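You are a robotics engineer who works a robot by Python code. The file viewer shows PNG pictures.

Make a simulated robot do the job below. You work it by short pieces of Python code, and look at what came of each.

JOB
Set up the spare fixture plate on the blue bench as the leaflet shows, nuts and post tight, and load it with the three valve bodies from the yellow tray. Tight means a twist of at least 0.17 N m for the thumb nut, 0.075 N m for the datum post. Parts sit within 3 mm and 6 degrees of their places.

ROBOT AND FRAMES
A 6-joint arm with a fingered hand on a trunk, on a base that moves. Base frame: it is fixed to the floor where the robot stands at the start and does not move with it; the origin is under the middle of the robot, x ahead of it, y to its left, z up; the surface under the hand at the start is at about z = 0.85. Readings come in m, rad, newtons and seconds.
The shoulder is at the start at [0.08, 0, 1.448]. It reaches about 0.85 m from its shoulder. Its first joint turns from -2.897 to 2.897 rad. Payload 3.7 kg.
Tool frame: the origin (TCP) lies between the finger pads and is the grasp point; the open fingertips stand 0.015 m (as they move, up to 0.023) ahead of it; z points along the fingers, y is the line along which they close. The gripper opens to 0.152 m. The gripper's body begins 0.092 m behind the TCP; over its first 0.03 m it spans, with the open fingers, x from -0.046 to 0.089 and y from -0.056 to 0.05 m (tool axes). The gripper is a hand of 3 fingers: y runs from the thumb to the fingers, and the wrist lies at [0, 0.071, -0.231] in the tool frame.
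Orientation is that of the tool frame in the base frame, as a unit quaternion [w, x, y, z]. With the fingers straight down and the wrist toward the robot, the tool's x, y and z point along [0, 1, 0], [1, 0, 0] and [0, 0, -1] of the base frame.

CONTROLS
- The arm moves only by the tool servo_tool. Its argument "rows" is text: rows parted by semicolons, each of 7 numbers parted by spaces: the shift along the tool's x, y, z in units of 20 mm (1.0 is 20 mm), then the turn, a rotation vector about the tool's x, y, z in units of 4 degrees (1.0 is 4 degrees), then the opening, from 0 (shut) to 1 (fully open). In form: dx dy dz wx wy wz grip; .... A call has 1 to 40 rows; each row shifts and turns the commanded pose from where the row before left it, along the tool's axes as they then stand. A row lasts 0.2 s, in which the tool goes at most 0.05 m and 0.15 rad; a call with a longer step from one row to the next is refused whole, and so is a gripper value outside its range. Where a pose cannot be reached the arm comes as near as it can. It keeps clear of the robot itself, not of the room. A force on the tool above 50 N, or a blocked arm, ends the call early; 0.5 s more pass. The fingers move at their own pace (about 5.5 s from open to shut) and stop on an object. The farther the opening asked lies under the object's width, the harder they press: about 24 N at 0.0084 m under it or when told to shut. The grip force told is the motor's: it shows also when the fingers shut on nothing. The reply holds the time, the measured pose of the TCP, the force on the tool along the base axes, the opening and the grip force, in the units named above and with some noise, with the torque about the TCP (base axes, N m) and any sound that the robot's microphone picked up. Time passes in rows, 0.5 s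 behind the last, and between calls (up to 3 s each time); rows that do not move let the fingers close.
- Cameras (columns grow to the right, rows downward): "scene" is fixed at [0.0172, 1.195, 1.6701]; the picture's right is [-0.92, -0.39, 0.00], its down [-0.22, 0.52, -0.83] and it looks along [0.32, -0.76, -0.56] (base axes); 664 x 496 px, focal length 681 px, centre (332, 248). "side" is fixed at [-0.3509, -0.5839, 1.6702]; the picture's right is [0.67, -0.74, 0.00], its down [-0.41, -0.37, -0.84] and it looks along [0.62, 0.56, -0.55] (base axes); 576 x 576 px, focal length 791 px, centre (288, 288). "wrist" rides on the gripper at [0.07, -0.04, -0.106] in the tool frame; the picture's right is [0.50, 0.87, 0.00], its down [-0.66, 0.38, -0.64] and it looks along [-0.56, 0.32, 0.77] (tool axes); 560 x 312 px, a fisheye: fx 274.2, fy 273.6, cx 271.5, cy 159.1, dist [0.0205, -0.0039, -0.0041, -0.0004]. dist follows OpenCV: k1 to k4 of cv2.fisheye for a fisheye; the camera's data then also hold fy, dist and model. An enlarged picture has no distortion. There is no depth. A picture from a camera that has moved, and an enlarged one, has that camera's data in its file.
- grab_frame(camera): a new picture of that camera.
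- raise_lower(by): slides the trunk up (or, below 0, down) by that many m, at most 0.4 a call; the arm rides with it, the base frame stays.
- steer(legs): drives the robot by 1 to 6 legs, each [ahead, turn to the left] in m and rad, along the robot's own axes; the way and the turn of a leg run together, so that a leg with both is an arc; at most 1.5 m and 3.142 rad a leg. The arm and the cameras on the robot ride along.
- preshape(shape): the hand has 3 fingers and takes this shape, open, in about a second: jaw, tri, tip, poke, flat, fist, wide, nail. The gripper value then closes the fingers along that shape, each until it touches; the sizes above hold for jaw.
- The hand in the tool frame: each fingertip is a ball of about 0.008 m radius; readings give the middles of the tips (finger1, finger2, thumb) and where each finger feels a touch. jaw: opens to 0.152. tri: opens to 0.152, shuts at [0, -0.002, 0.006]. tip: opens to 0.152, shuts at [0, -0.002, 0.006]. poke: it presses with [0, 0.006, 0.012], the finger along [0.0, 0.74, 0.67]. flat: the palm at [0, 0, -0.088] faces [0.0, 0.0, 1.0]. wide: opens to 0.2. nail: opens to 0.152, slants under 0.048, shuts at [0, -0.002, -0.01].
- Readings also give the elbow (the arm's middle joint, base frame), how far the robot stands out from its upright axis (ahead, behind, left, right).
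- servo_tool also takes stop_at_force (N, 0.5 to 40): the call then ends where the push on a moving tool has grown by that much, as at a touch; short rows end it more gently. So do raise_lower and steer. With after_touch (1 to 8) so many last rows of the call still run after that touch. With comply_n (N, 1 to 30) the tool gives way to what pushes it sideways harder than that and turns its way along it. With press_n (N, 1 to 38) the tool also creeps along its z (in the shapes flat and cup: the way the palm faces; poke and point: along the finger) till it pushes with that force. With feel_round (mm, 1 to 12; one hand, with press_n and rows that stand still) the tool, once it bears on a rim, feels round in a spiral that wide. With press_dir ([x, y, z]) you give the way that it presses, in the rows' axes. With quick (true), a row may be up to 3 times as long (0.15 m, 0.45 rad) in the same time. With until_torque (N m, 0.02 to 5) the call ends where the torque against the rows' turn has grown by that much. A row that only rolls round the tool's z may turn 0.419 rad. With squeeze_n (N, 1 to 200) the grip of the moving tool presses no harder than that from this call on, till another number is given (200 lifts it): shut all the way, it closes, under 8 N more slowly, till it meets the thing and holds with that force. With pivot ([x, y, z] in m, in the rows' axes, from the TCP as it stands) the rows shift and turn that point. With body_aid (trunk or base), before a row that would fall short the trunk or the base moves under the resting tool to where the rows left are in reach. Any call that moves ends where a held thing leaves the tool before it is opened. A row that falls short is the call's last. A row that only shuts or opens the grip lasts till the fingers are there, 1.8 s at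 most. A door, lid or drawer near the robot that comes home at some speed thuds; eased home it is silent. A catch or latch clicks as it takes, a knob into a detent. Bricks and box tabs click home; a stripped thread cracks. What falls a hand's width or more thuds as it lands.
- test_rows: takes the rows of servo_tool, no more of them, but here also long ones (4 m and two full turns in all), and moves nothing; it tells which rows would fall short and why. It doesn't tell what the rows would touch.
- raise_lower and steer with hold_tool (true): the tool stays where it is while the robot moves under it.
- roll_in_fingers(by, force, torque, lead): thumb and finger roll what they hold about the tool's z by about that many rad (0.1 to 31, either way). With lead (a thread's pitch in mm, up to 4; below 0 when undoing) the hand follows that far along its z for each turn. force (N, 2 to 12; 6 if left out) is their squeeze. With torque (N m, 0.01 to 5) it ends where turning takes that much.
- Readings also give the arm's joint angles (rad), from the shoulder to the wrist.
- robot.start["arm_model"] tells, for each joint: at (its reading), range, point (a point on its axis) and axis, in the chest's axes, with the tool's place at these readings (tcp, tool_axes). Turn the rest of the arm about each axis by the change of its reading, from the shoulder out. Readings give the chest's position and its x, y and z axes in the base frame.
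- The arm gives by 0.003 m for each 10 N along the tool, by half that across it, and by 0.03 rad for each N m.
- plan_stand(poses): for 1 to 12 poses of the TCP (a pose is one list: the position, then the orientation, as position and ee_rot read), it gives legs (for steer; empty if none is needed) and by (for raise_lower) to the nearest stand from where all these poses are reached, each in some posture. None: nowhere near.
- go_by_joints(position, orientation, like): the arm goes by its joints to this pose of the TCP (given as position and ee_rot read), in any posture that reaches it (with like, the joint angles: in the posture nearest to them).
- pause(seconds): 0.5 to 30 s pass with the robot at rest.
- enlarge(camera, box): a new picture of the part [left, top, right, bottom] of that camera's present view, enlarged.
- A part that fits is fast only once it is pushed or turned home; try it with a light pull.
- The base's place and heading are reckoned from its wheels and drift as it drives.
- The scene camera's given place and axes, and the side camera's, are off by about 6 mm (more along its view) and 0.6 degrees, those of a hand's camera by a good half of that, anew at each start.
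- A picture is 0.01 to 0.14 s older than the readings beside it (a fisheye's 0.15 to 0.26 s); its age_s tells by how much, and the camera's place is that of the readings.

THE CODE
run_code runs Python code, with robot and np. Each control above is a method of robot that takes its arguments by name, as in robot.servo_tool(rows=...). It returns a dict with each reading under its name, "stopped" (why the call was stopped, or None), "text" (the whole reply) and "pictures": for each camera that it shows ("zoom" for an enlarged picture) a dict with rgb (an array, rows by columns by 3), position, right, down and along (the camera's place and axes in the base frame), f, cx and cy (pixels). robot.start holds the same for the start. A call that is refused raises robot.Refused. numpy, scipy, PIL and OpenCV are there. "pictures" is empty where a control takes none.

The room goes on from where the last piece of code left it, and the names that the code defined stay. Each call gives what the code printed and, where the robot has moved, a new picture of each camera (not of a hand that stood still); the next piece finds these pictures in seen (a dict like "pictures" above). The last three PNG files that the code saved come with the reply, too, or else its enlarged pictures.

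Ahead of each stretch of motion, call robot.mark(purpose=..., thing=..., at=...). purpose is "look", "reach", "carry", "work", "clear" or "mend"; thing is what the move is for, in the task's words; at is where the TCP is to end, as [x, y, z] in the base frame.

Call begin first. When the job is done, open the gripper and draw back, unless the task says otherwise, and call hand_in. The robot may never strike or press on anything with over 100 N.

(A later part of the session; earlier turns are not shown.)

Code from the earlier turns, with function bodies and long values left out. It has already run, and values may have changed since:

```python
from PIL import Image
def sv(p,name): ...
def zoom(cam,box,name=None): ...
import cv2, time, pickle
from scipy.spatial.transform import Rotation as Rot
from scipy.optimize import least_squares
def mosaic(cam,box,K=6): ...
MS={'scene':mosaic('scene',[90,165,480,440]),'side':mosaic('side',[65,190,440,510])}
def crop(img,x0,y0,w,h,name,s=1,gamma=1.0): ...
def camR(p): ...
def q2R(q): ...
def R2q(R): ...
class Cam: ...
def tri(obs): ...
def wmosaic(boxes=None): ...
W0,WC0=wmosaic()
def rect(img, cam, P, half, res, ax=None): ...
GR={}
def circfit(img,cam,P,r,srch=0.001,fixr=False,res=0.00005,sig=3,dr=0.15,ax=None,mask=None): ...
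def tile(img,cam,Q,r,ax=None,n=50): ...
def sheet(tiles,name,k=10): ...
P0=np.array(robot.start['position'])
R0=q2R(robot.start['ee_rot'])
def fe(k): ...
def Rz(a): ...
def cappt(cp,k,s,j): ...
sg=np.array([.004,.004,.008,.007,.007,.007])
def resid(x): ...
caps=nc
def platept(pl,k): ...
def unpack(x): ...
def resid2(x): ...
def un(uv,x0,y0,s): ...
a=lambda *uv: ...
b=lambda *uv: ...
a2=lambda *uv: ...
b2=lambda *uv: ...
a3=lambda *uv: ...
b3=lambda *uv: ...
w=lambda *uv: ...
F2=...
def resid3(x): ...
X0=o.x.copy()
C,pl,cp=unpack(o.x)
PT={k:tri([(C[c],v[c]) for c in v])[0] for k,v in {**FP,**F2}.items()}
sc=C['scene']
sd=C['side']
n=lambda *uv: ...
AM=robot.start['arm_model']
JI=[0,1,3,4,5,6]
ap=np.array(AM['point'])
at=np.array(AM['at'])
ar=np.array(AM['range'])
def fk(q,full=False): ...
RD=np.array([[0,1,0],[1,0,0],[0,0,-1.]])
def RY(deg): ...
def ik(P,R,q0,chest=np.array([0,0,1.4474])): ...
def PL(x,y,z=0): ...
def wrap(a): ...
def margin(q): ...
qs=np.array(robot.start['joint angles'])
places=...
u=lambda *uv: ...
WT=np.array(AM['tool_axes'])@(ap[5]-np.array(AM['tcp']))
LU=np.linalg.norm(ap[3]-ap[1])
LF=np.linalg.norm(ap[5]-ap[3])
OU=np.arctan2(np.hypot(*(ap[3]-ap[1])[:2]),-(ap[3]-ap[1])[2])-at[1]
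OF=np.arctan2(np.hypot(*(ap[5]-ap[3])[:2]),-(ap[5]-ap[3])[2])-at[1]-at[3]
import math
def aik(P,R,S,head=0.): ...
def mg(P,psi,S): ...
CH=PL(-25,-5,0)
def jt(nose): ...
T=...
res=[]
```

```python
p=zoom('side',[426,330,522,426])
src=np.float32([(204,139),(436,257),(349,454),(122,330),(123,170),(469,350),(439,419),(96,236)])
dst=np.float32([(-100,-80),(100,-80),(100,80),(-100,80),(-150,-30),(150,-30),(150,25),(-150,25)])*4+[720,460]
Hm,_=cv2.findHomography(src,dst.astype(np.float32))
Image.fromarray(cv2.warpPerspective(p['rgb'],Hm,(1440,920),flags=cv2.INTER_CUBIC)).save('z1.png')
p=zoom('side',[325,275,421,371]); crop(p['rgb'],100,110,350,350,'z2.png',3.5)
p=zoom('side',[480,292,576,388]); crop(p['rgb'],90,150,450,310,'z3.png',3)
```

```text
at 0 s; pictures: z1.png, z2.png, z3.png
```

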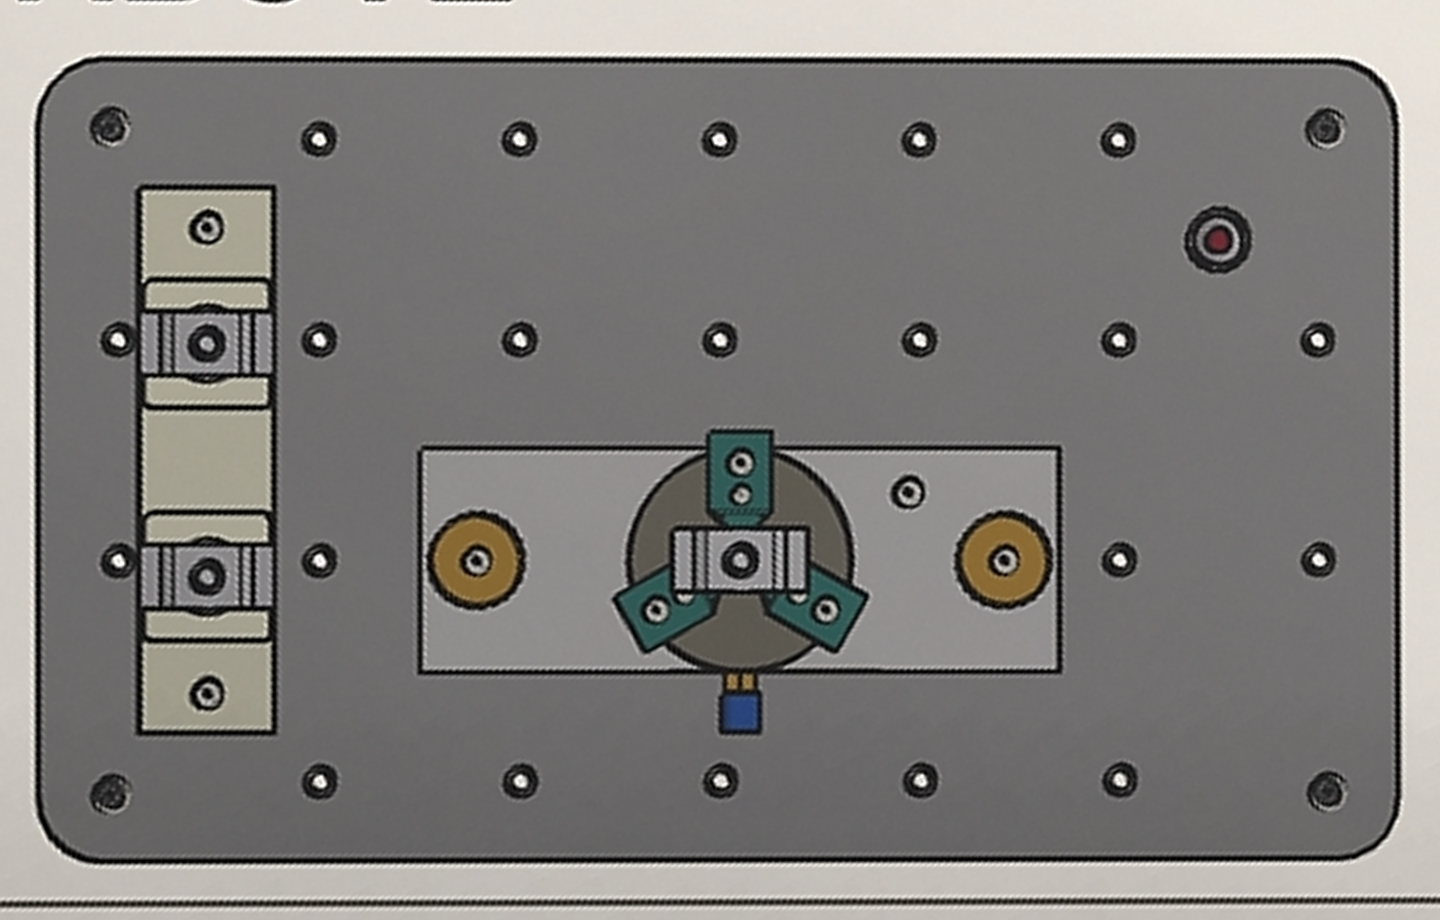

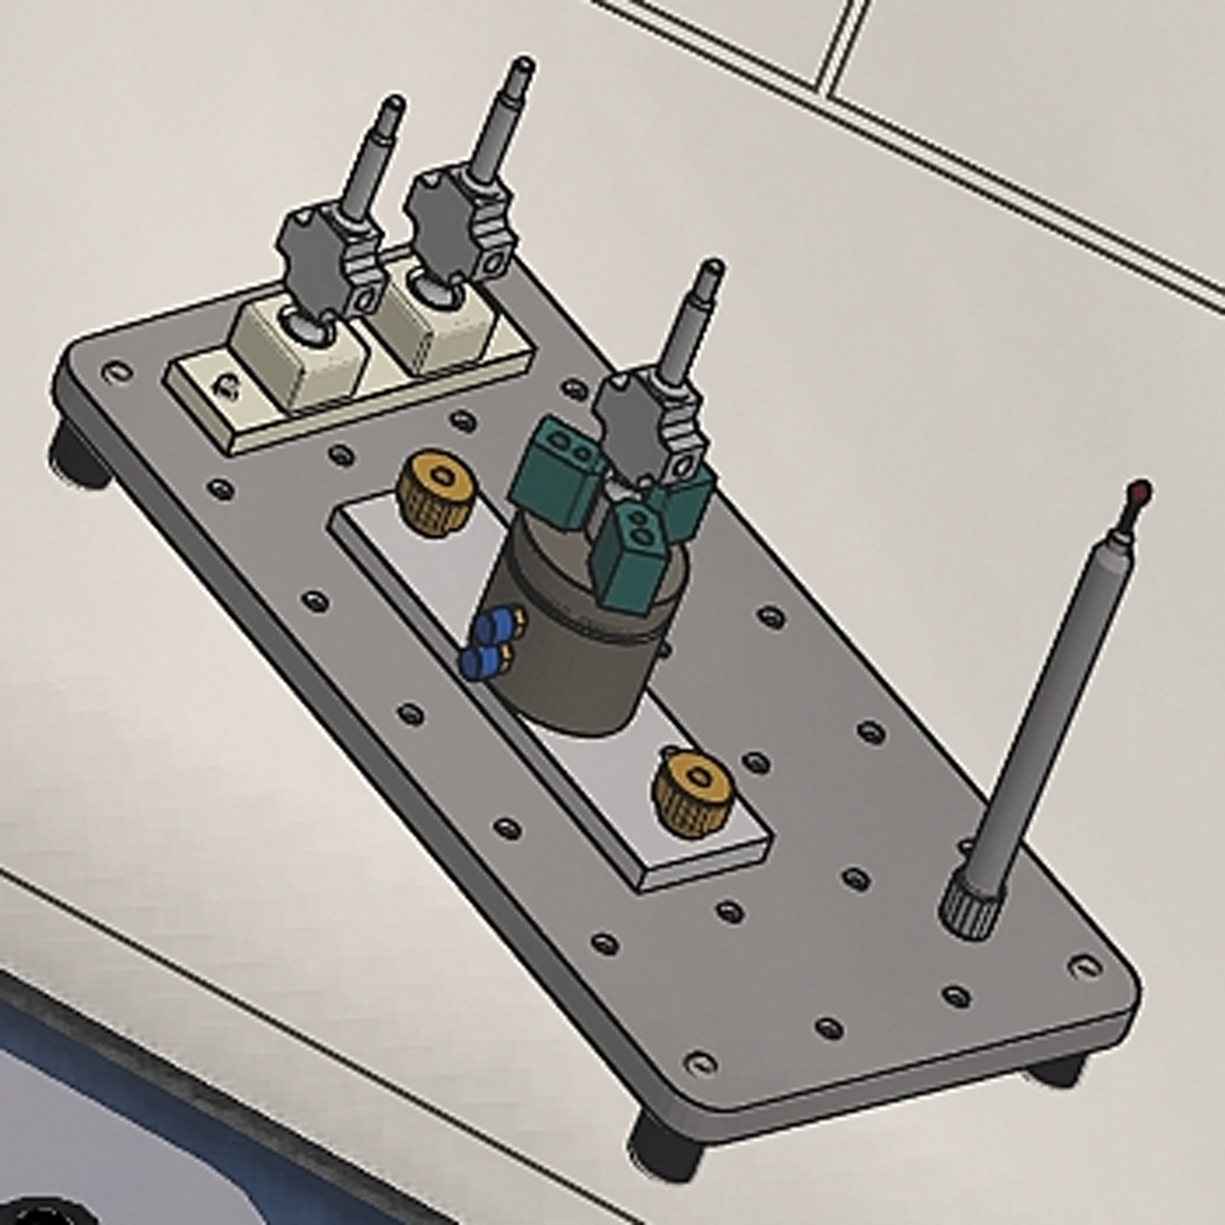

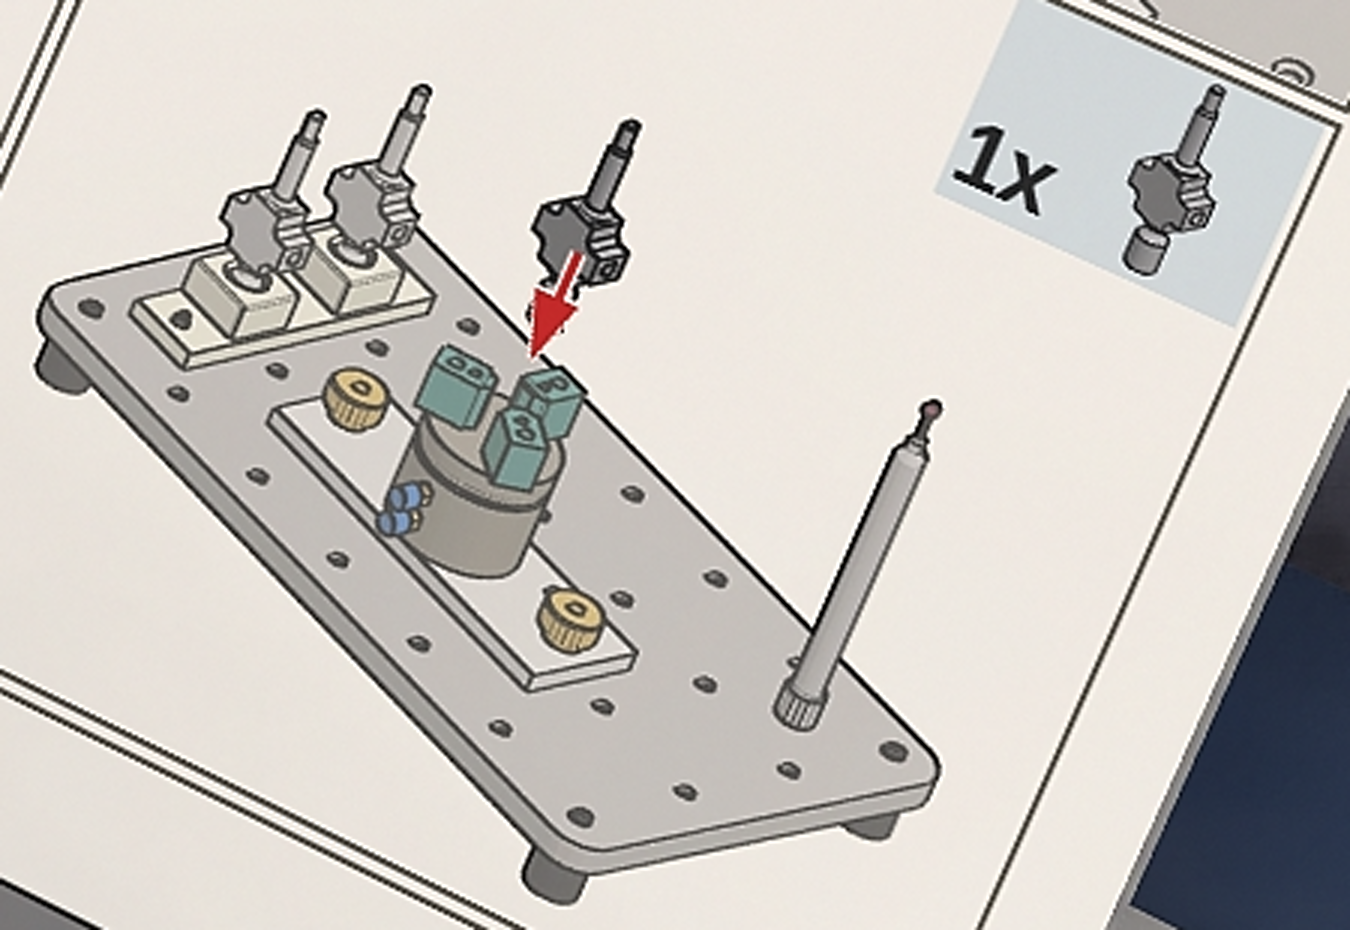

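```python
from scipy.ndimage import gaussian_filter1d
ST={'r':robot.start,'P':P0.copy(),'R':R0.copy(),'g':1.0}
LOG=[]
def upd(r,show=True):
    ST['r']=r;LOG.append({k:v for k,v in r.items() if k!='pictures'})
    if show: print(r['text'] if show=='full' else brief(r))
    return r
def psi_of(R): 
    M=R@RD.T; return np.degrees(np.arctan2(M[1,0]-M[0,1],M[0,0]+M[1,1]))
def brief(r):
    R=q2R(r['ee_rot'])
    skip=('ee_rot','shape','elbow','trunk travel','stands out','chest axes','robot x')
    return ' | '.join(l for l in r['text'].split('\n') if not l.startswith(skip))+' | psi %.2f tilt %s'%(psi_of(R),np.round(np.degrees(R[:2,2]),2))
def meas(r=None):
    r=r or ST['r'];return np.array(r['position'],float),q2R(r['ee_rot'])
def sync(): ST['P'],ST['R']=meas()
def shoulder():
    r=ST['r'];ax=np.array(r['chest axes'])[0]
    return np.array(r['chest position'])+0.08*ax,math.atan2(ax[1],ax[0])
def torows(poses):
    P,R=ST['P'],ST['R'];out=[]
    for p,Rn,g in poses:
        d=R.T@(p-P)/0.02;w=Rot.from_matrix(R.T@Rn).as_rotvec()/np.radians(4)
        out.append(' '.join('%.4f'%v for v in [*d,*w,g]));P,R=p,Rn
    return '; '.join(out)
def plan(wps,v=0.04,wmax=0.125,acc=0.3,rnd=1.0,lim=-1.985,S=None,start=None,endtilt=None):
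    # wps: (pos, psi [unwrapped, deg], opening m or None[, speed])
    P,R,g=start or (ST['P'],ST['R'],ST['g']);Sh,hd=S or shoulder()
    ps=psi_of(R); ps+=360*round((ST.get('psi',ps)-ps)/360)
    t0=Rot.from_matrix(R@RY(ps).T).as_rotvec()
    K=[np.r_[P,ps,g,t0]];T=[0]
    for w_ in wps:
        k=np.r_[w_[0],K[-1][3] if w_[1] is None else w_[1],K[-1][4] if w_[2] is None else w_[2]/0.152,np.zeros(3) if endtilt is None else endtilt]
        vv=w_[3] if len(w_)>3 else v
        T.append(T[-1]+max(np.linalg.norm(k[:3]-K[-1][:3])/vv,abs(np.radians(k[3]-K[-1][3]))/wmax,abs(k[4]-K[-1][4])/0.036,0.2));K.append(k)
    n=int(np.ceil(T[-1]+2*rnd));T=np.array(T)*(n-2*rnd)/T[-1]+rnd;K=np.array(K)
    tt=np.arange(-40,n*10+41)/10
    Y=np.array([np.interp(tt,T,K[:,i]) for i in range(8)]).T
    m=int(round(rnd*10));ker=np.hanning(2*m+1) if m>0 else np.ones(1);ker/=ker.sum()
    Y=np.array([np.convolve(Y[:,i],ker,'same') for i in range(8)]).T[50:n*10+41:10]
    tl=[];axs=[]
    for y in Y:
        Rr=Rot.from_rotvec(y[5:]).as_matrix()@RY(y[3]);W=y[:3]+Rr@WT-Sh;al=math.atan2(W[1],W[0]);ax=np.array([math.sin(al),-math.cos(al),0])
        for t in np.arange(0,1.0,0.005):
            s=aik(y[:3],Rot.from_rotvec(ax*t).as_matrix()@Rr,Sh,hd)
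            if s is not None and s[0][5]>=lim and s[0][3]>0.4: break
        tl.append(t);axs.append(ax)
    tl=np.array(tl)
    poses=[(y[:3],Rot.from_rotvec(a*t).as_matrix()@Rot.from_rotvec(y[5:]).as_matrix()@RY(y[3]),float(np.clip(y[4],0,1))) for y,t,a in zip(Y,tl,axs)]
    return {'poses':poses,'psi':Y[-1,3],'tl':tl}
def show(pn,S=None,every=1):
    Sh,hd=S or shoulder();Rp=ST['R']
    for i,((p,R,g),t) in enumerate(zip(pn['poses'],pn['tl'])):
        s=aik(p,R,Sh,hd)
        if i%every==0 or i==len(pn['tl'])-1: print(i,p,'psi %.0f tilt %.1f g %.3f w %.2f'%(psi_of(R),np.degrees(t),g*.152,Rot.from_matrix(Rp.T@R).magnitude()),None if s is None else (np.round(s[0],2),round(s[1],2)))
        Rp=R
def test(pn): print(robot.test_rows(rows=torows(pn['poses'][:40]))['text'])
def run(pn,still=0,sh=True,**kw):
    poses=pn['poses']+[pn['poses'][-1]]*still
    for i in range(0,len(poses),40):
        ch=poses[i:i+40]
        r=upd(robot.servo_tool(rows=torows(ch),**kw),sh)
        ST['P'],ST['R'],ST['g']=ch[-1]
        if r['stopped']: sync();print('STOPPED',r['stopped']);break
    ST['psi']=pn['psi']
    return r
CHK=(PT['ch_c1']+PT['ch_c2']+PT['ch_c3']+PT['ch_c4'])/4;print(CHK)
pn=plan([([.42,.12,.965],-50,.125),([*CHK[:2],.96],-110,.08)],S=(np.array([.08,0,1.479]),0),start=(P0+[0,0,.032],R0,1.))
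show(pn,(np.array([.08,0,1.479]),0))
```

```text
[ 0.3405 -0.1443  0.8578]
0 [0.4691 0.2378 0.9544] psi -1 tilt 22.3 g 0.151 w 0.39 (array([-0.47,  0.38,  0.  ,  1.38,  0.34, -1.98,  0.53]), 0.42)
1 [0.4632 0.2236 0.9557] psi -7 tilt 22.6 g 0.148 w 0.10 (array([-0.44,  0.33,  0.  ,  1.46,  0.39, -1.98,  0.61]), 0.41)
2 [0.4563 0.2071 0.9572] psi -14 tilt 22.3 g 0.145 w 0.12 (array([-0.4 ,  0.28,  0.  ,  1.54,  0.44, -1.98,  0.71]), 0.39)
3 [0.4494 0.1905 0.9587] psi -21 tilt 21.2 g 0.141 w 0.12 (array([-0.36,  0.25,  0.  ,  1.6 ,  0.48, -1.98,  0.8 ]), 0.38)
4 [0.4425 0.174  0.9602] psi -28 tilt 19.8 g 0.137 w 0.12 (array([-0.32,  0.21,  0.  ,  1.65,  0.53, -1.98,  0.9 ]), 0.37)
5 [0.4356 0.1574 0.9616] psi -34 tilt 18.0 g 0.133 w 0.12 (array([-0.28,  0.18,  0.  ,  1.69,  0.57, -1.98,  1.  ]), 0.36)
6 [0.4287 0.1409 0.9631] psi -41 tilt 16.0 g 0.130 w 0.12 (array([-0.23,  0.16,  0.  ,  1.73,  0.61, -1.98,  1.09]), 0.35)
7 [0.4217 0.1236 0.9645] psi -48 tilt 14.0 g 0.126 w 0.12 (array([-0.18,  0.13,  0.  ,  1.77,  0.64, -1.98,  1.19]), 0.34)
8 [0.4133 0.0976 0.9646] psi -55 tilt 12.6 g 0.121 w 0.12 (array([-0.11,  0.09,  0.  ,  1.82,  0.66, -1.98,  1.25]), 0.32)
9 [0.4042 0.0674 0.964 ] psi -62 tilt 11.7 g 0.116 w 0.12 (array([-0.01,  0.05,  0.  ,  1.87,  0.67, -1.98,  1.29]), 0.31)
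10 [0.3951 0.0371 0.9634] psi -69 tilt 10.9 g 0.111 w 0.12 (array([ 0.08,  0.01,  0.  ,  1.91,  0.68, -1.98,  1.32]), 0.3)
11 [0.386  0.0069 0.9629] psi -76 tilt 10.3 g 0.106 w 0.12 (array([ 0.19, -0.02,  0.  ,  1.94,  0.69, -1.98,  1.34]), 0.29)
12 [ 0.3769 -0.0233  0.9623] psi -83 tilt 9.7 g 0.101 w 0.12 (array([ 0.3 , -0.04,  0.  ,  1.96,  0.69, -1.98,  1.36]), 0.28)
13 [ 0.3678 -0.0536  0.9617] psi -89 tilt 9.2 g 0.095 w 0.12 (array([ 0.41, -0.05,  0.  ,  1.97,  0.7 , -1.98,  1.37]), 0.28)
14 [ 0.3587 -0.0838  0.9611] psi -96 tilt 8.6 g 0.090 w 0.12 (array([ 0.52, -0.05,  0.  ,  1.97,  0.7 , -1.98,  1.38]), 0.28)
15 [ 0.3496 -0.1141  0.9606] psi -103 tilt 8.0 g 0.085 w 0.12 (array([ 0.62, -0.04,  0.  ,  1.96,  0.7 , -1.98,  1.4 ]), 0.28)
16 [ 0.3418 -0.1398  0.9601] psi -109 tilt 7.2 g 0.081 w 0.10 (array([ 0.71, -0.02,  0.  ,  1.93,  0.71, -1.98,  1.42]), 0.29)
17 [ 0.3405 -0.1443  0.96  ] psi -110 tilt 6.9 g 0.080 w 0.02 (array([ 0.73, -0.01,  0.  ,  1.93,  0.71, -1.98,  1.42]), 0.29)
at 0 s; pictures: none, as the robot has not moved
```

```python
def afk(q,S,hd=0.):
    al=hd-q[0];e=np.array([math.cos(al),math.sin(al),0]);z=np.array([0,0,1.]);n=np.array([math.sin(al),-math.cos(al),0])
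    dr=lambda t:e*math.sin(t)-z*math.cos(t)
    W=S+LU*dr(q[1]+OU)+LF*dr(q[1]+q[3]+OF);f=dr(q[1]+q[3])
    m=Rot.from_rotvec(f*q[4]).apply(n);a6=Rot.from_rotvec(m*q[5]).apply(f);x=-Rot.from_rotvec(a6*q[6]).apply(m)
    A=np.array([x,a6,np.cross(x,a6)]).T;b=np.array([0,-.6428,.766]);b/=np.linalg.norm(b);B=np.array([[1,0,0],b,np.cross([1,0,0],b)]).T
    R=A@B.T;return W-R@WT,R
def leaned(P,psi,Sh,hd,lim=-1.98):
    Rr=RY(psi);W=np.asarray(P)+Rr@WT-Sh;al=math.atan2(W[1],W[0]);ax=np.array([math.sin(al),-math.cos(al),0])
    for t in np.arange(0,1.0,0.005):
        s=aik(P,Rot.from_rotvec(ax*t).as_matrix()@Rr,Sh,hd)
        if s is not None and s[0][5]>=lim and s[0][3]>0.4: return s[0]
from scipy.interpolate import PchipInterpolator
def jplan(wps,v=0.04,wmax=0.125,S=None,start=None):
    P,R,g=start or (ST['P'],ST['R'],ST['g']);Sh,hd=S or shoulder()
    Q=[np.r_[aik(P,R,Sh,hd)[0],g]]
    for p,psi,op in wps: Q.append(np.r_[leaned(p,psi,Sh,hd),Q[-1][7] if op is None else op/.152])
    Q=np.array(Q);T=np.r_[0,np.cumsum(np.linalg.norm(np.diff(Q[:,:7],axis=0),axis=1)**0.7)]
    f=PchipInterpolator(T,Q);tt=np.linspace(0,T[-1],300);Y=f(tt);Z=[afk(y,Sh,hd) for y in Y]
    c=np.r_[0,np.cumsum([max(np.linalg.norm(Z[i+1][0]-Z[i][0])/v,Rot.from_matrix(Z[i][1].T@Z[i+1][1]).magnitude()/wmax,abs(Y[i+1,7]-Y[i,7])/.036) for i in range(299)])]
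    n=int(np.ceil(c[-1]+2));st=np.ones(n);st[0]=st[-1]=.33;st[1]=st[-2]=.67
    Y=f(np.interp(np.cumsum(st)/st.sum()*c[-1],c,tt))
    poses=[(*afk(y,Sh,hd),float(np.clip(y[7],0,1))) for y in Y]
    return {'poses':poses,'psi':wps[-1][1],'tl':np.array([math.acos(min(1,-p[1][2,2])) for p in poses])}
S1=(np.array([.0806,0,1.479]),0)
pn=jplan([([.39,.0,.965],-85,.105),([*CHK[:2],.94],-116,.078)],S=S1,start=(P0+[0,0,.032],R0,1.))
show(pn,S1)
```

```text
0 [0.4709 0.2379 0.9518] psi -2 tilt 0.9 g 0.151 w 0.04 (array([-0.47,  0.76,  0.  ,  0.67,  0.35, -2.02,  0.57]), 0.51)
1 [0.4715 0.232  0.9478] psi -7 tilt 2.2 g 0.150 w 0.08 (array([-0.46,  0.7 ,  0.  ,  0.77,  0.38, -2.02,  0.64]), 0.5)
2 [0.4701 0.2204 0.9435] psi -13 tilt 3.8 g 0.147 w 0.12 (array([-0.43,  0.62,  0.  ,  0.91,  0.43, -2.02,  0.75]), 0.49)
3 [0.4663 0.2061 0.9412] psi -20 tilt 5.0 g 0.145 w 0.12 (array([-0.4 ,  0.54,  0.  ,  1.05,  0.47, -2.02,  0.85]), 0.47)
4 [0.4602 0.1896 0.9406] psi -27 tilt 5.7 g 0.142 w 0.12 (array([-0.36,  0.47,  0.  ,  1.18,  0.51, -2.01,  0.95]), 0.45)
5 [0.4523 0.1714 0.9416] psi -34 tilt 6.1 g 0.139 w 0.12 (array([-0.32,  0.4 ,  0.  ,  1.31,  0.55, -2.01,  1.05]), 0.43)
6 [0.443  0.1522 0.9438] psi -40 tilt 6.2 g 0.136 w 0.12 (array([-0.27,  0.33,  0.  ,  1.42,  0.58, -2.01,  1.14]), 0.41)
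7 [0.4327 0.1322 0.9469] psi -47 tilt 6.0 g 0.132 w 0.12 (array([-0.22,  0.26,  0.  ,  1.53,  0.62, -2.  ,  1.23]), 0.39)
8 [0.422  0.1117 0.9508] psi -54 tilt 5.7 g 0.128 w 0.12 (array([-0.16,  0.2 ,  0.  ,  1.63,  0.65, -2.  ,  1.31]), 0.37)
9 [0.4116 0.0907 0.955 ] psi -61 tilt 5.2 g 0.124 w 0.12 (array([-0.09,  0.15,  0.  ,  1.71,  0.67, -2.  ,  1.38]), 0.35)
10 [0.4022 0.0689 0.9592] psi -68 tilt 4.8 g 0.119 w 0.12 (array([-0.02,  0.1 ,  0.  ,  1.79,  0.7 , -1.99,  1.44]), 0.33)
11 [0.3948 0.0454 0.9627] psi -74 tilt 4.4 g 0.114 w 0.12 (array([ 0.06,  0.07,  0.  ,  1.84,  0.72, -1.99,  1.48]), 0.32)
12 [0.3907 0.0209 0.9647] psi -81 tilt 4.3 g 0.109 w 0.11 (array([ 0.15,  0.04,  0.  ,  1.88,  0.73, -1.98,  1.51]), 0.31)
13 [ 0.39   -0.0051  0.9649] psi -86 tilt 4.3 g 0.104 w 0.10 (array([ 0.24,  0.04,  0.  ,  1.88,  0.73, -1.98,  1.52]), 0.31)
14 [ 0.3885 -0.0336  0.964 ] psi -92 tilt 4.4 g 0.099 w 0.10 (array([ 0.33,  0.04,  0.  ,  1.88,  0.73, -1.97,  1.52]), 0.31)
15 [ 0.3832 -0.0633  0.9616] psi -97 tilt 4.1 g 0.094 w 0.10 (array([ 0.43,  0.04,  0.  ,  1.87,  0.73, -1.96,  1.52]), 0.31)
16 [ 0.3736 -0.0926  0.9572] psi -104 tilt 3.3 g 0.088 w 0.11 (array([ 0.53,  0.04,  0.  ,  1.86,  0.73, -1.96,  1.52]), 0.31)
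17 [ 0.3594 -0.1202  0.9501] psi -110 tilt 2.0 g 0.083 w 0.11 (array([ 0.63,  0.04,  0.  ,  1.83,  0.73, -1.95,  1.52]), 0.31)
18 [ 0.3472 -0.1368  0.9437] psi -114 tilt 0.8 g 0.080 w 0.08 (array([ 0.7 ,  0.04,  0.  ,  1.8 ,  0.73, -1.95,  1.52]), 0.31)
19 [ 0.3405 -0.1443  0.94  ] psi -116 tilt 0.0 g 0.078 w 0.04 (array([ 0.74,  0.04,  0.  ,  1.79,  0.72, -1.94,  1.52]), 0.31)
at 0 s; pictures: none, as the robot has not moved
```

```python
robot.mark(purpose='reach',thing='chuck',at=[float(CHK[0]),float(CHK[1]),0.892])
r=upd(robot.preshape(shape='tip'),'full')
r=upd(robot.raise_lower(by=0.031),'full')
sync()
pn=jplan([([.39,.0,.965],-85,.105),([*CHK[:2],.94],-116,.078)])
Sh,hd=shoulder()
for i,(p,R,g) in enumerate(pn['poses']):
    q=aik(p,R,Sh,hd)[0];q[5]=max(q[5],-2.0+min(i,2)*0.01);pn['poses'][i]=(*afk(q,Sh,hd),g)
test(pn)
```

```text
t: 0.9
position: [0.4701, 0.2402, 0.9222]
ee_rot: [0.0, 0.708, 0.706, 0.001]
wrist_force: [0.5, 0.1, 0.9]
torque: [-0.02, -0.04, 0.0]
grip_width: 0.1521
grip_force: 0.2
shape: tip
fingertips: [[0.0723, 0.0412, 0.0056], [-0.0731, 0.042, 0.0065], [0.0001, -0.0835, 0.0062]]
joint angles: [-0.48, 0.796, 0.0, 0.597, 0.335, -2.011, 0.527]
elbow: [0.3181, 0.1252, 1.233]
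trunk travel left (down, up): [-0.808, 0.032]
robot x, y, heading: [-0.0028, -0.0005, -0.003]
stands out: [0.602, 0.268, 0.336, 0.304]
chest position: [0.0007, 0.0004, 1.4472]
chest axes: [[1.0, 0.0, 0.0], [0.0, 1.0, -0.0001], [0.0, 0.0001, 1.0]]
t: 2.0
position: [0.4701, 0.2396, 0.9529]
ee_rot: [0.0, 0.708, 0.706, 0.001]
wrist_force: [0.0, 0.2, -0.6]
torque: [-0.01, -0.02, -0.03]
grip_width: 0.1521
grip_force: 0.1
shape: tip
fingertips: [[0.0723, 0.0412, 0.0056], [-0.0731, 0.042, 0.0065], [0.0001, -0.0835, 0.0062]]
joint angles: [-0.482, 0.794, 0.0, 0.6, 0.335, -2.011, 0.527]
elbow: [0.3185, 0.1245, 1.2643]
trunk travel left (down, up): [-0.839, 0.001]
robot x, y, heading: [-0.0028, -0.0005, -0.003]
stands out: [0.602, 0.268, 0.336, 0.304]
chest position: [0.0004, 0.0002, 1.4778]
chest axes: [[1.0, 0.0, -0.0002], [0.0, 1.0, -0.0002], [0.0002, 0.0002, 1.0]]
every row is in reach
fingertips at the last pose, as now bent (base frame): [[0.389, -0.214, 0.936], [0.257, -0.15, 0.936], [0.378, -0.068, 0.936]]
at 2 s; pictures: scene, wrist, side
```

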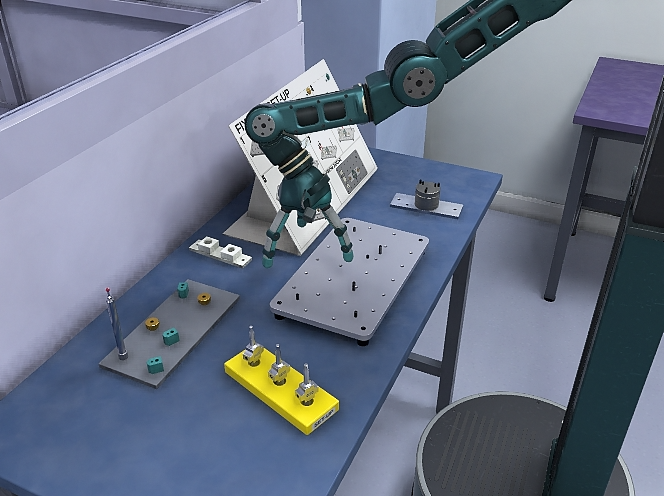

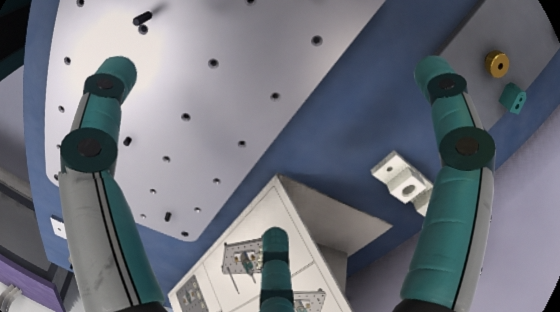

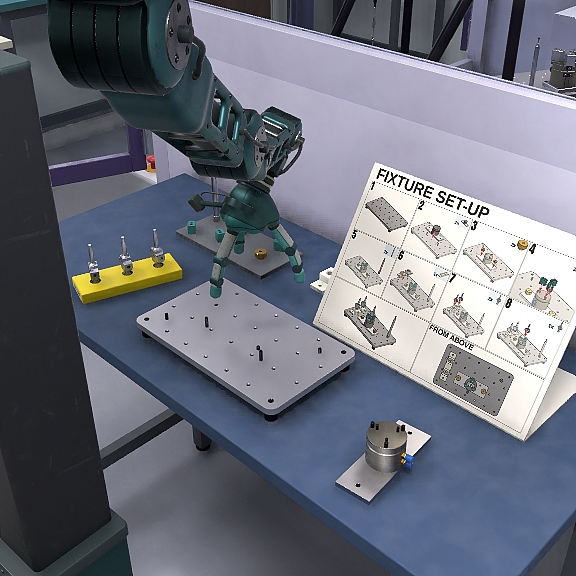

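```python
r=run(pn,sh='full'); print(ST['P'],brief(r))
```

```text
t: 6.3
position: [0.3393, -0.1447, 0.9414]
ee_rot: [0.001, 0.974, -0.225, -0.001]
wrist_force: [-0.4, 0.6, 0.3]
torque: [-0.02, 0.04, 0.01]
grip_width: 0.0779
grip_force: 0.1
shape: tip
fingertips: [[0.0418, 0.0241, 0.0063], [-0.0403, 0.0242, 0.0059], [0.0, -0.0468, 0.0061]]
joint angles: [0.735, 0.04, 0.0, 1.791, 0.726, -1.95, 1.527]
elbow: [0.1158, -0.034, 1.1376]
joints allow a turn about the tool's z of: [1.396, 0.0]
trunk travel left (down, up): [-0.839, 0.001]
robot x, y, heading: [-0.0028, -0.0005, -0.003]
stands out: [0.451, 0.268, 0.304, 0.304]
chest position: [0.0001, 0.0, 1.4778]
chest axes: [[1.0, 0.0, 0.0], [0.0, 1.0, 0.0], [0.0, 0.0, 1.0]]
[ 0.3405 -0.1443  0.94  ] t: 6.3 | position: [0.3393, -0.1447, 0.9414] | wrist_force: [-0.4, 0.6, 0.3] | torque: [-0.02, 0.04, 0.01] | grip_width: 0.0779 | grip_force: 0.1 | fingertips: [[0.0418, 0.0241, 0.0063], [-0.0403, 0.0242, 0.0059], [0.0, -0.0468, 0.0061]] | joint angles: [0.735, 0.04, 0.0, 1.791, 0.726, -1.95, 1.527] | joints allow a turn about the tool's z of: [1.396, 0.0] | chest position: [0.0001, 0.0, 1.4778] | psi -116.02 tilt [-0.14 -0.09]
at 6 s; pictures: scene, wrist, side
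```

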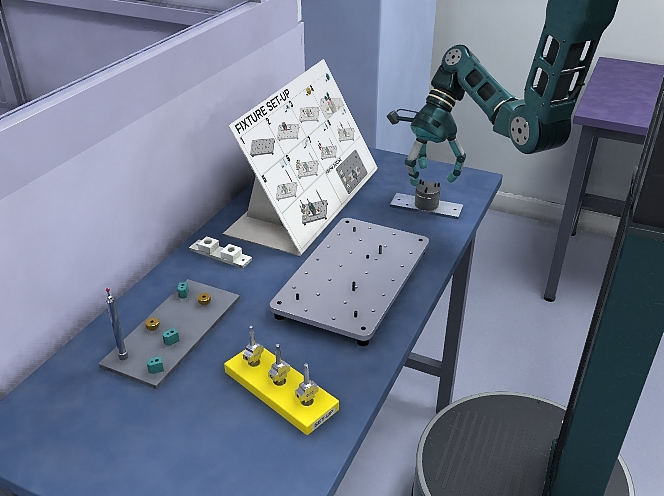

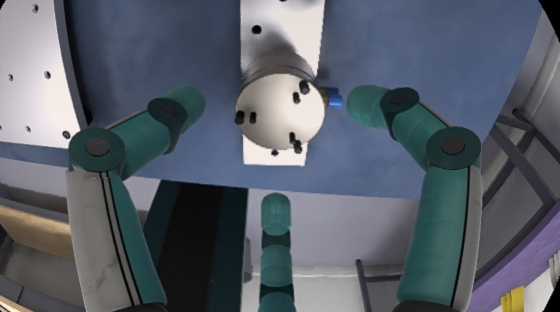

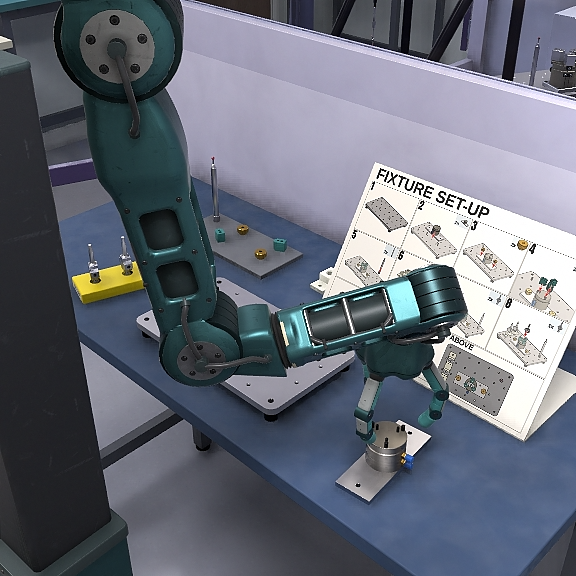

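```python
ADJ={'scene':X0[:6].copy(),'side':X0[6:12].copy(),'wrist':X0[12:18].copy()}
def zc(cam,box,name=None):
    p=zoom(cam,box,name)
    return np.ascontiguousarray(p['rgb']),Cam(p['position'],camR(p),p['f'],p['cx']-.5,p['cy']-.5).adj(ADJ[cam])
def look(cam,P,K=6):
    W,H=(664,496) if cam=='scene' else (576,576)
    uv=(C[cam].proj(P)+.5)/6;tw,th=W/K,H/K
    x=float(np.clip(uv[0]-tw/2,0,W-tw));y=float(np.clip(uv[1]-th/2,0,H-th))
    return zc(cam,[x,y,x+tw,y+th])
def circ(P,r,R=np.eye(3),n=40):
    t=np.linspace(0,2*np.pi,n);return np.asarray(P)+np.c_[np.cos(t),np.sin(t),0*t]@R.T*r
def over(img,cam,curves,name,s=2,gamma=1.0,col=(255,0,0),box=None):
    I=cv2.resize(img,None,fx=s,fy=s,interpolation=cv2.INTER_CUBIC)
    if gamma!=1: I=(255*(I/255.)**gamma).astype(np.uint8)
    for c in curves:
        uv=(cam.proj(np.atleast_2d(c))+.5)*s-.5
        if len(uv)==1: cv2.drawMarker(I,tuple(np.round(uv[0]).astype(int).tolist()),col,cv2.MARKER_CROSS,9,1)
        else: cv2.polylines(I,[np.round(uv*16).astype(np.int32)],False,col,1,cv2.LINE_AA,4)
    if box: I=I[int(box[1]*s):int(box[3]*s),int(box[0]*s):int(box[2]*s)]
    if name: Image.fromarray(I).save(name)
    return I
im,cw=zc('wrist',[190,0,370,180])
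over(im,cw,[PT[k] for k in PT if k.startswith('pin')]+[circ(PT[k],.00345) for k in('ch_h1','ch_h2','ch_h3')],'z1.png',2,0.7)
MS['side1']=mosaic('side',[165,145,345,330])
crop(MS['side1'],1020,900,900,800,'z2.png',1.6,0.8)
im,c_=look('scene',[.34,-.144,.97],4.5);over(im,c_,[],'z3.png',2,0.7)
```

```text
side 4747.6 5.999747251358524
at 6 s; pictures: z1.png, z2.png, z3.png
```

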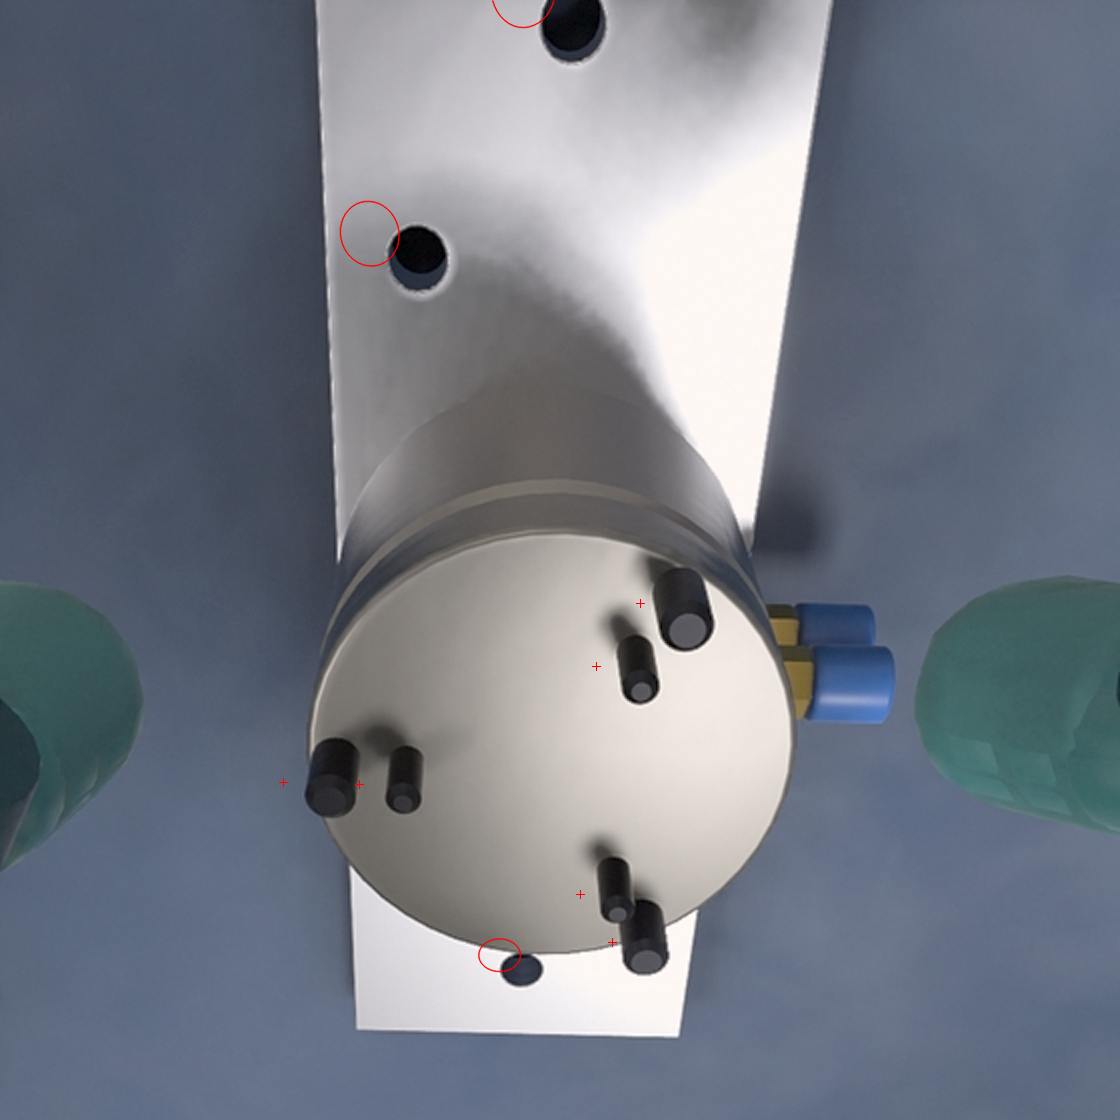

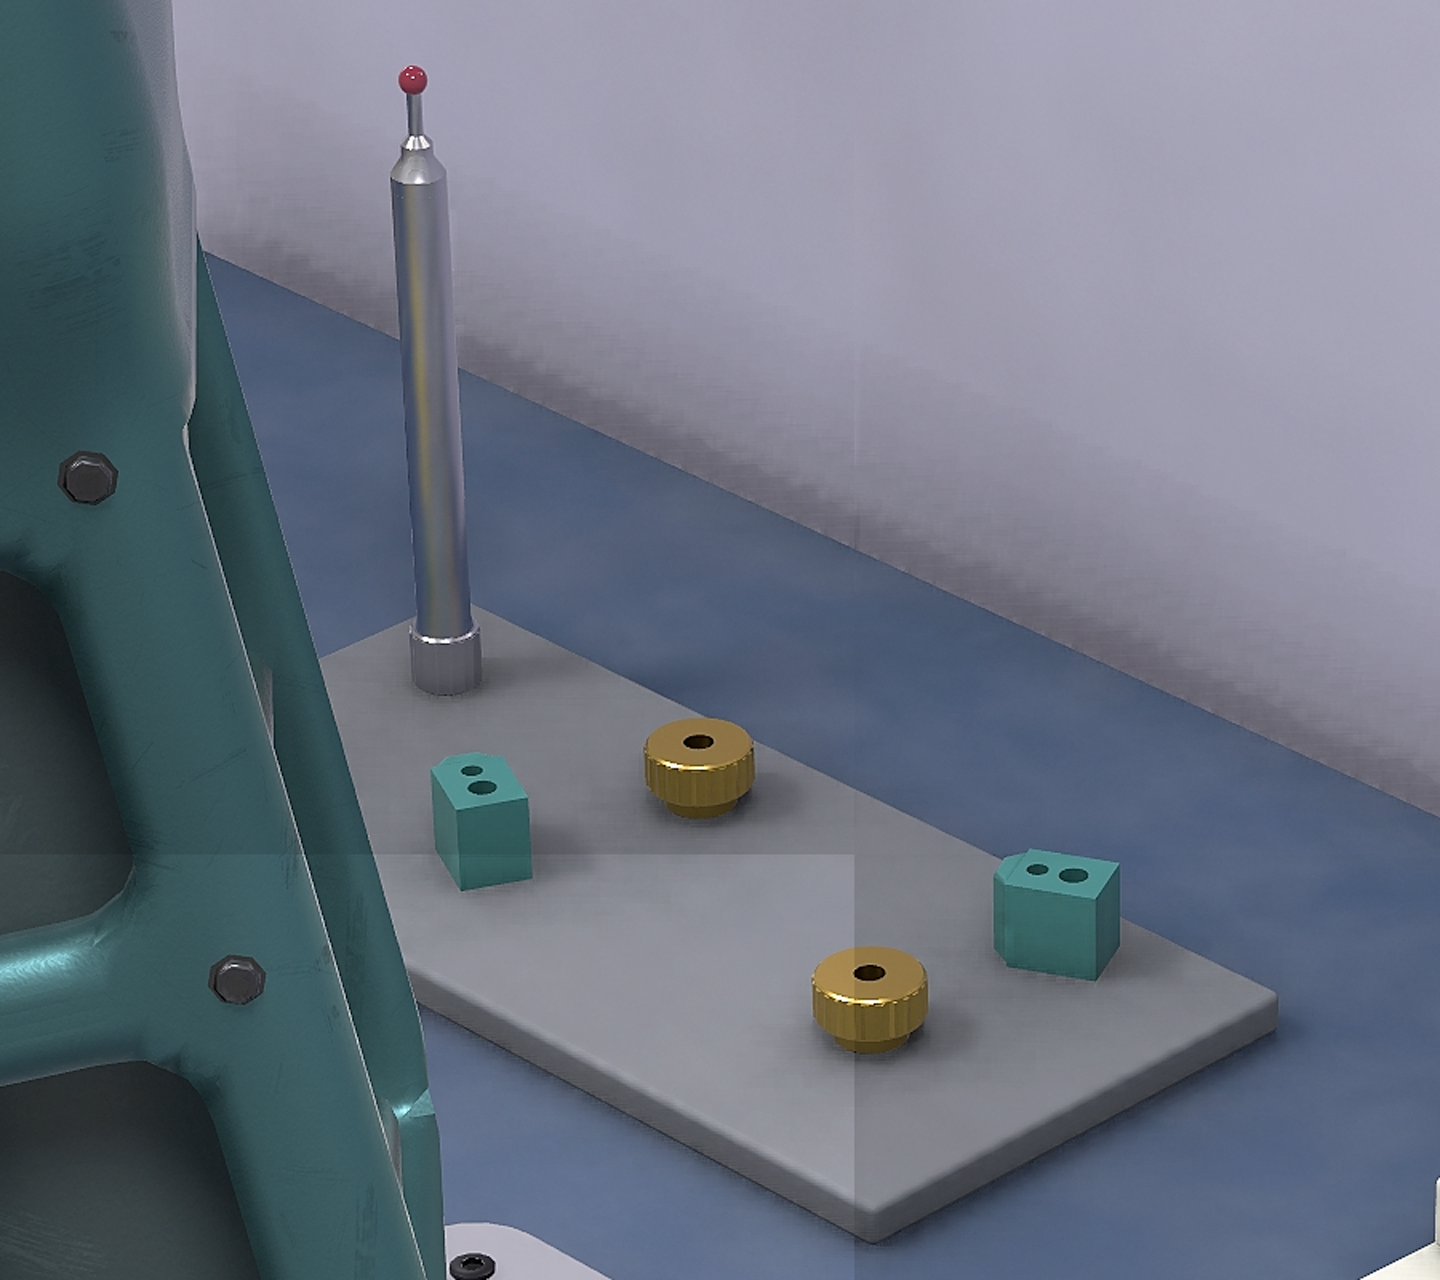

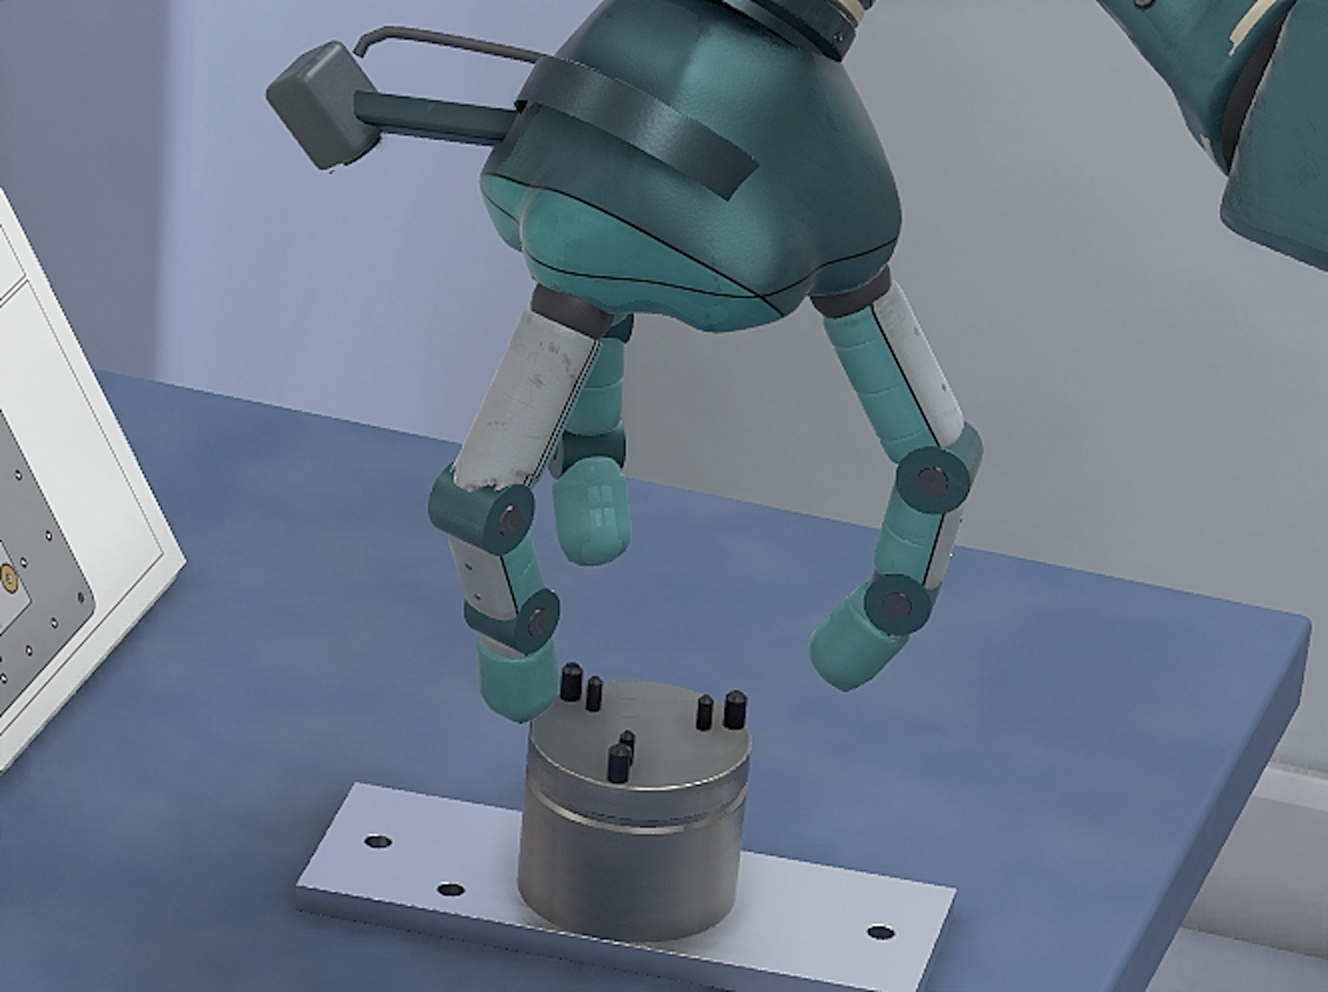

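```python
b4=lambda *uv:un(uv,1020,900,1.6)
print('ball',tri([(sc,a2(121,142)),(sd,b4(413,79))]),'shoulder',tri([(sc,a2(147,243)),(sd,b4(418,169))]),'collar',tri([(sc,a2(263,737)),(sd,b4(444,623))]),'nut2',tri([(sc,a2(547,447)),(sd,b4(698,741))]))
PT['ball']=tri([(sc,a2(121,142)),(sd,b4(413,79))])[0]
def zw(box,name=None):
    p=zoom('wrist',box,name)
    return np.ascontiguousarray(p['rgb']),Cam(p['position'],camR(p),p['f'],p['cx']-.5,p['cy']-.5)
def pnp(cam,Ps,uvs):
    o=least_squares(lambda d:(cam.adj(d).proj(np.array(Ps))-np.array(uvs)).ravel(),np.zeros(6),x_scale=.001,loss='soft_l1')
    return cam.adj(o.x),o
im,cn=zw([190,0,370,180])
ob={'pinA':(330,797),'pina':(402,803),'pinC':(687,631),'pinc':(640,691),'pinB':(646,961),'pinb':(617,914),'ch_h3':(418,257),'ch_h2':(572,23),'ch_h1':(521,969),'ch_c1':(679,1037),'ch_c2':(356,1029)}
WOBS=[{'stand':0,'cam':WC0,'P':np.array([platept(pl,k) for k in GR['w0']]+[PT[k] for k in('nut1','j1big')]),'uv':np.array(list(GR['w0'].values())+[F2[k]['w0'] for k in('nut1','j1big')])},
{'stand':0,'cam':cn,'P':np.array([PT[k] for k in ob]),'uv':np.array([un(v,0,0,2) for v in ob.values()])}]
for ob_ in WOBS:
    c_,o=pnp(ob_['cam'],ob_['P'],ob_['uv']);ob_['true']=c_
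    print(o.x*1000,np.abs(o.fun).max(),'world dC',(c_.C-ob_['cam'].C)*1000,'dR',Rot.from_matrix(c_.R@ob_['cam'].R.T).as_rotvec()*1000)
PIV=np.array([.45,.25,.9])
def W2R(P,d): return PIV+(np.asarray(P)-PIV)@Rz(d[3]).T+d[:3]
def R2W(P,d): return PIV+(np.asarray(P)-PIV-d[:3])@Rz(d[3])
wcaps=[c for c in caps if c[0]=='w0']
def fitlink():
    ns=max(o_['stand'] for o_ in WOBS)+1
    def f(x):
        r=list(x[:6]/sg/.55)
        for o_ in WOBS:
            d=x[6+4*o_['stand']:10+4*o_['stand']];c=o_['cam'].adj(x[:6]);t=o_['true']
            e=np.array([0,0,.133])
            r+=list((W2R(t.C+t.R@e,d)-c.C-c.R@e)/.0005)+list(Rot.from_matrix(Rz(d[3])@t.R@c.R.T).as_rotvec()/.002)
        c=WC0.adj(x[:6])
        for _,k,s,j,uv in wcaps: r+=list((c.proj(P0+R0@cappt(cp,k,s,j))-uv)/5)
        return np.array(r)
    o=least_squares(f,np.zeros(6+4*ns),x_scale=.001)
    print('mount',o.x[:6]*1000,'stands',o.x[6:].reshape(-1,4)*1000)
    print(np.round(o.fun[6:6+6*len(WOBS)].reshape(-1,6)*[.5,.5,.5,2,2,2],1),np.round(o.fun[-8:],1))
    ADJ['wrist']=o.x[:6];ST['d']=o.x[-4:]
fitlink()
print(W2R(CHK,ST['d']))
```

```text
ball (array([0.6725, 0.5455, 1.0055]), [array([-0.3, -0.5]), array([-0.2,  0.4])]) shoulder (array([0.6722, 0.5454, 0.9845]), [array([-0.7, -1. ]), array([-0.5,  0.8])]) collar (array([0.6722, 0.5457, 0.8738]), [array([-1.3, -1.6]), array([-0.9,  1.3])]) nut2 (array([0.67  , 0.463 , 0.8751]), [array([-0.1, -0.1]), array([-0.1,  0.1])])
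[-1.4562 -1.5761 -1.8238 -0.9638 -2.9625  7.3154] 0.7533774937546696 world dC [-2.4523  1.3313  0.38  ] dR [ 0.3862 -2.6074 -7.5016]
[-7.5037 -2.4593 -3.4759  5.951   8.4428 -6.5996] 1.7000190440524534 world dC [3.5852 7.774  1.0709] dR [-1.7625 -6.096  10.4873]
mount [-2.3309 -1.2297 -1.677   1.9171  0.5462  3.4176] stands [[-0.7126 -2.404  -0.1868 -2.7813]]
[[-0.4 -2.2 -0.1 -2.6 -1.3 -8. ]
 [ 0.4  2.2  0.1  0.7 -4.  10. ]] [ 1.8 -0.5  0.6 -1.5  2.1  0.3  1.2  0.4]
[ 0.3387 -0.1464  0.8576]
at 6 s; pictures: 085_zoom.png
```

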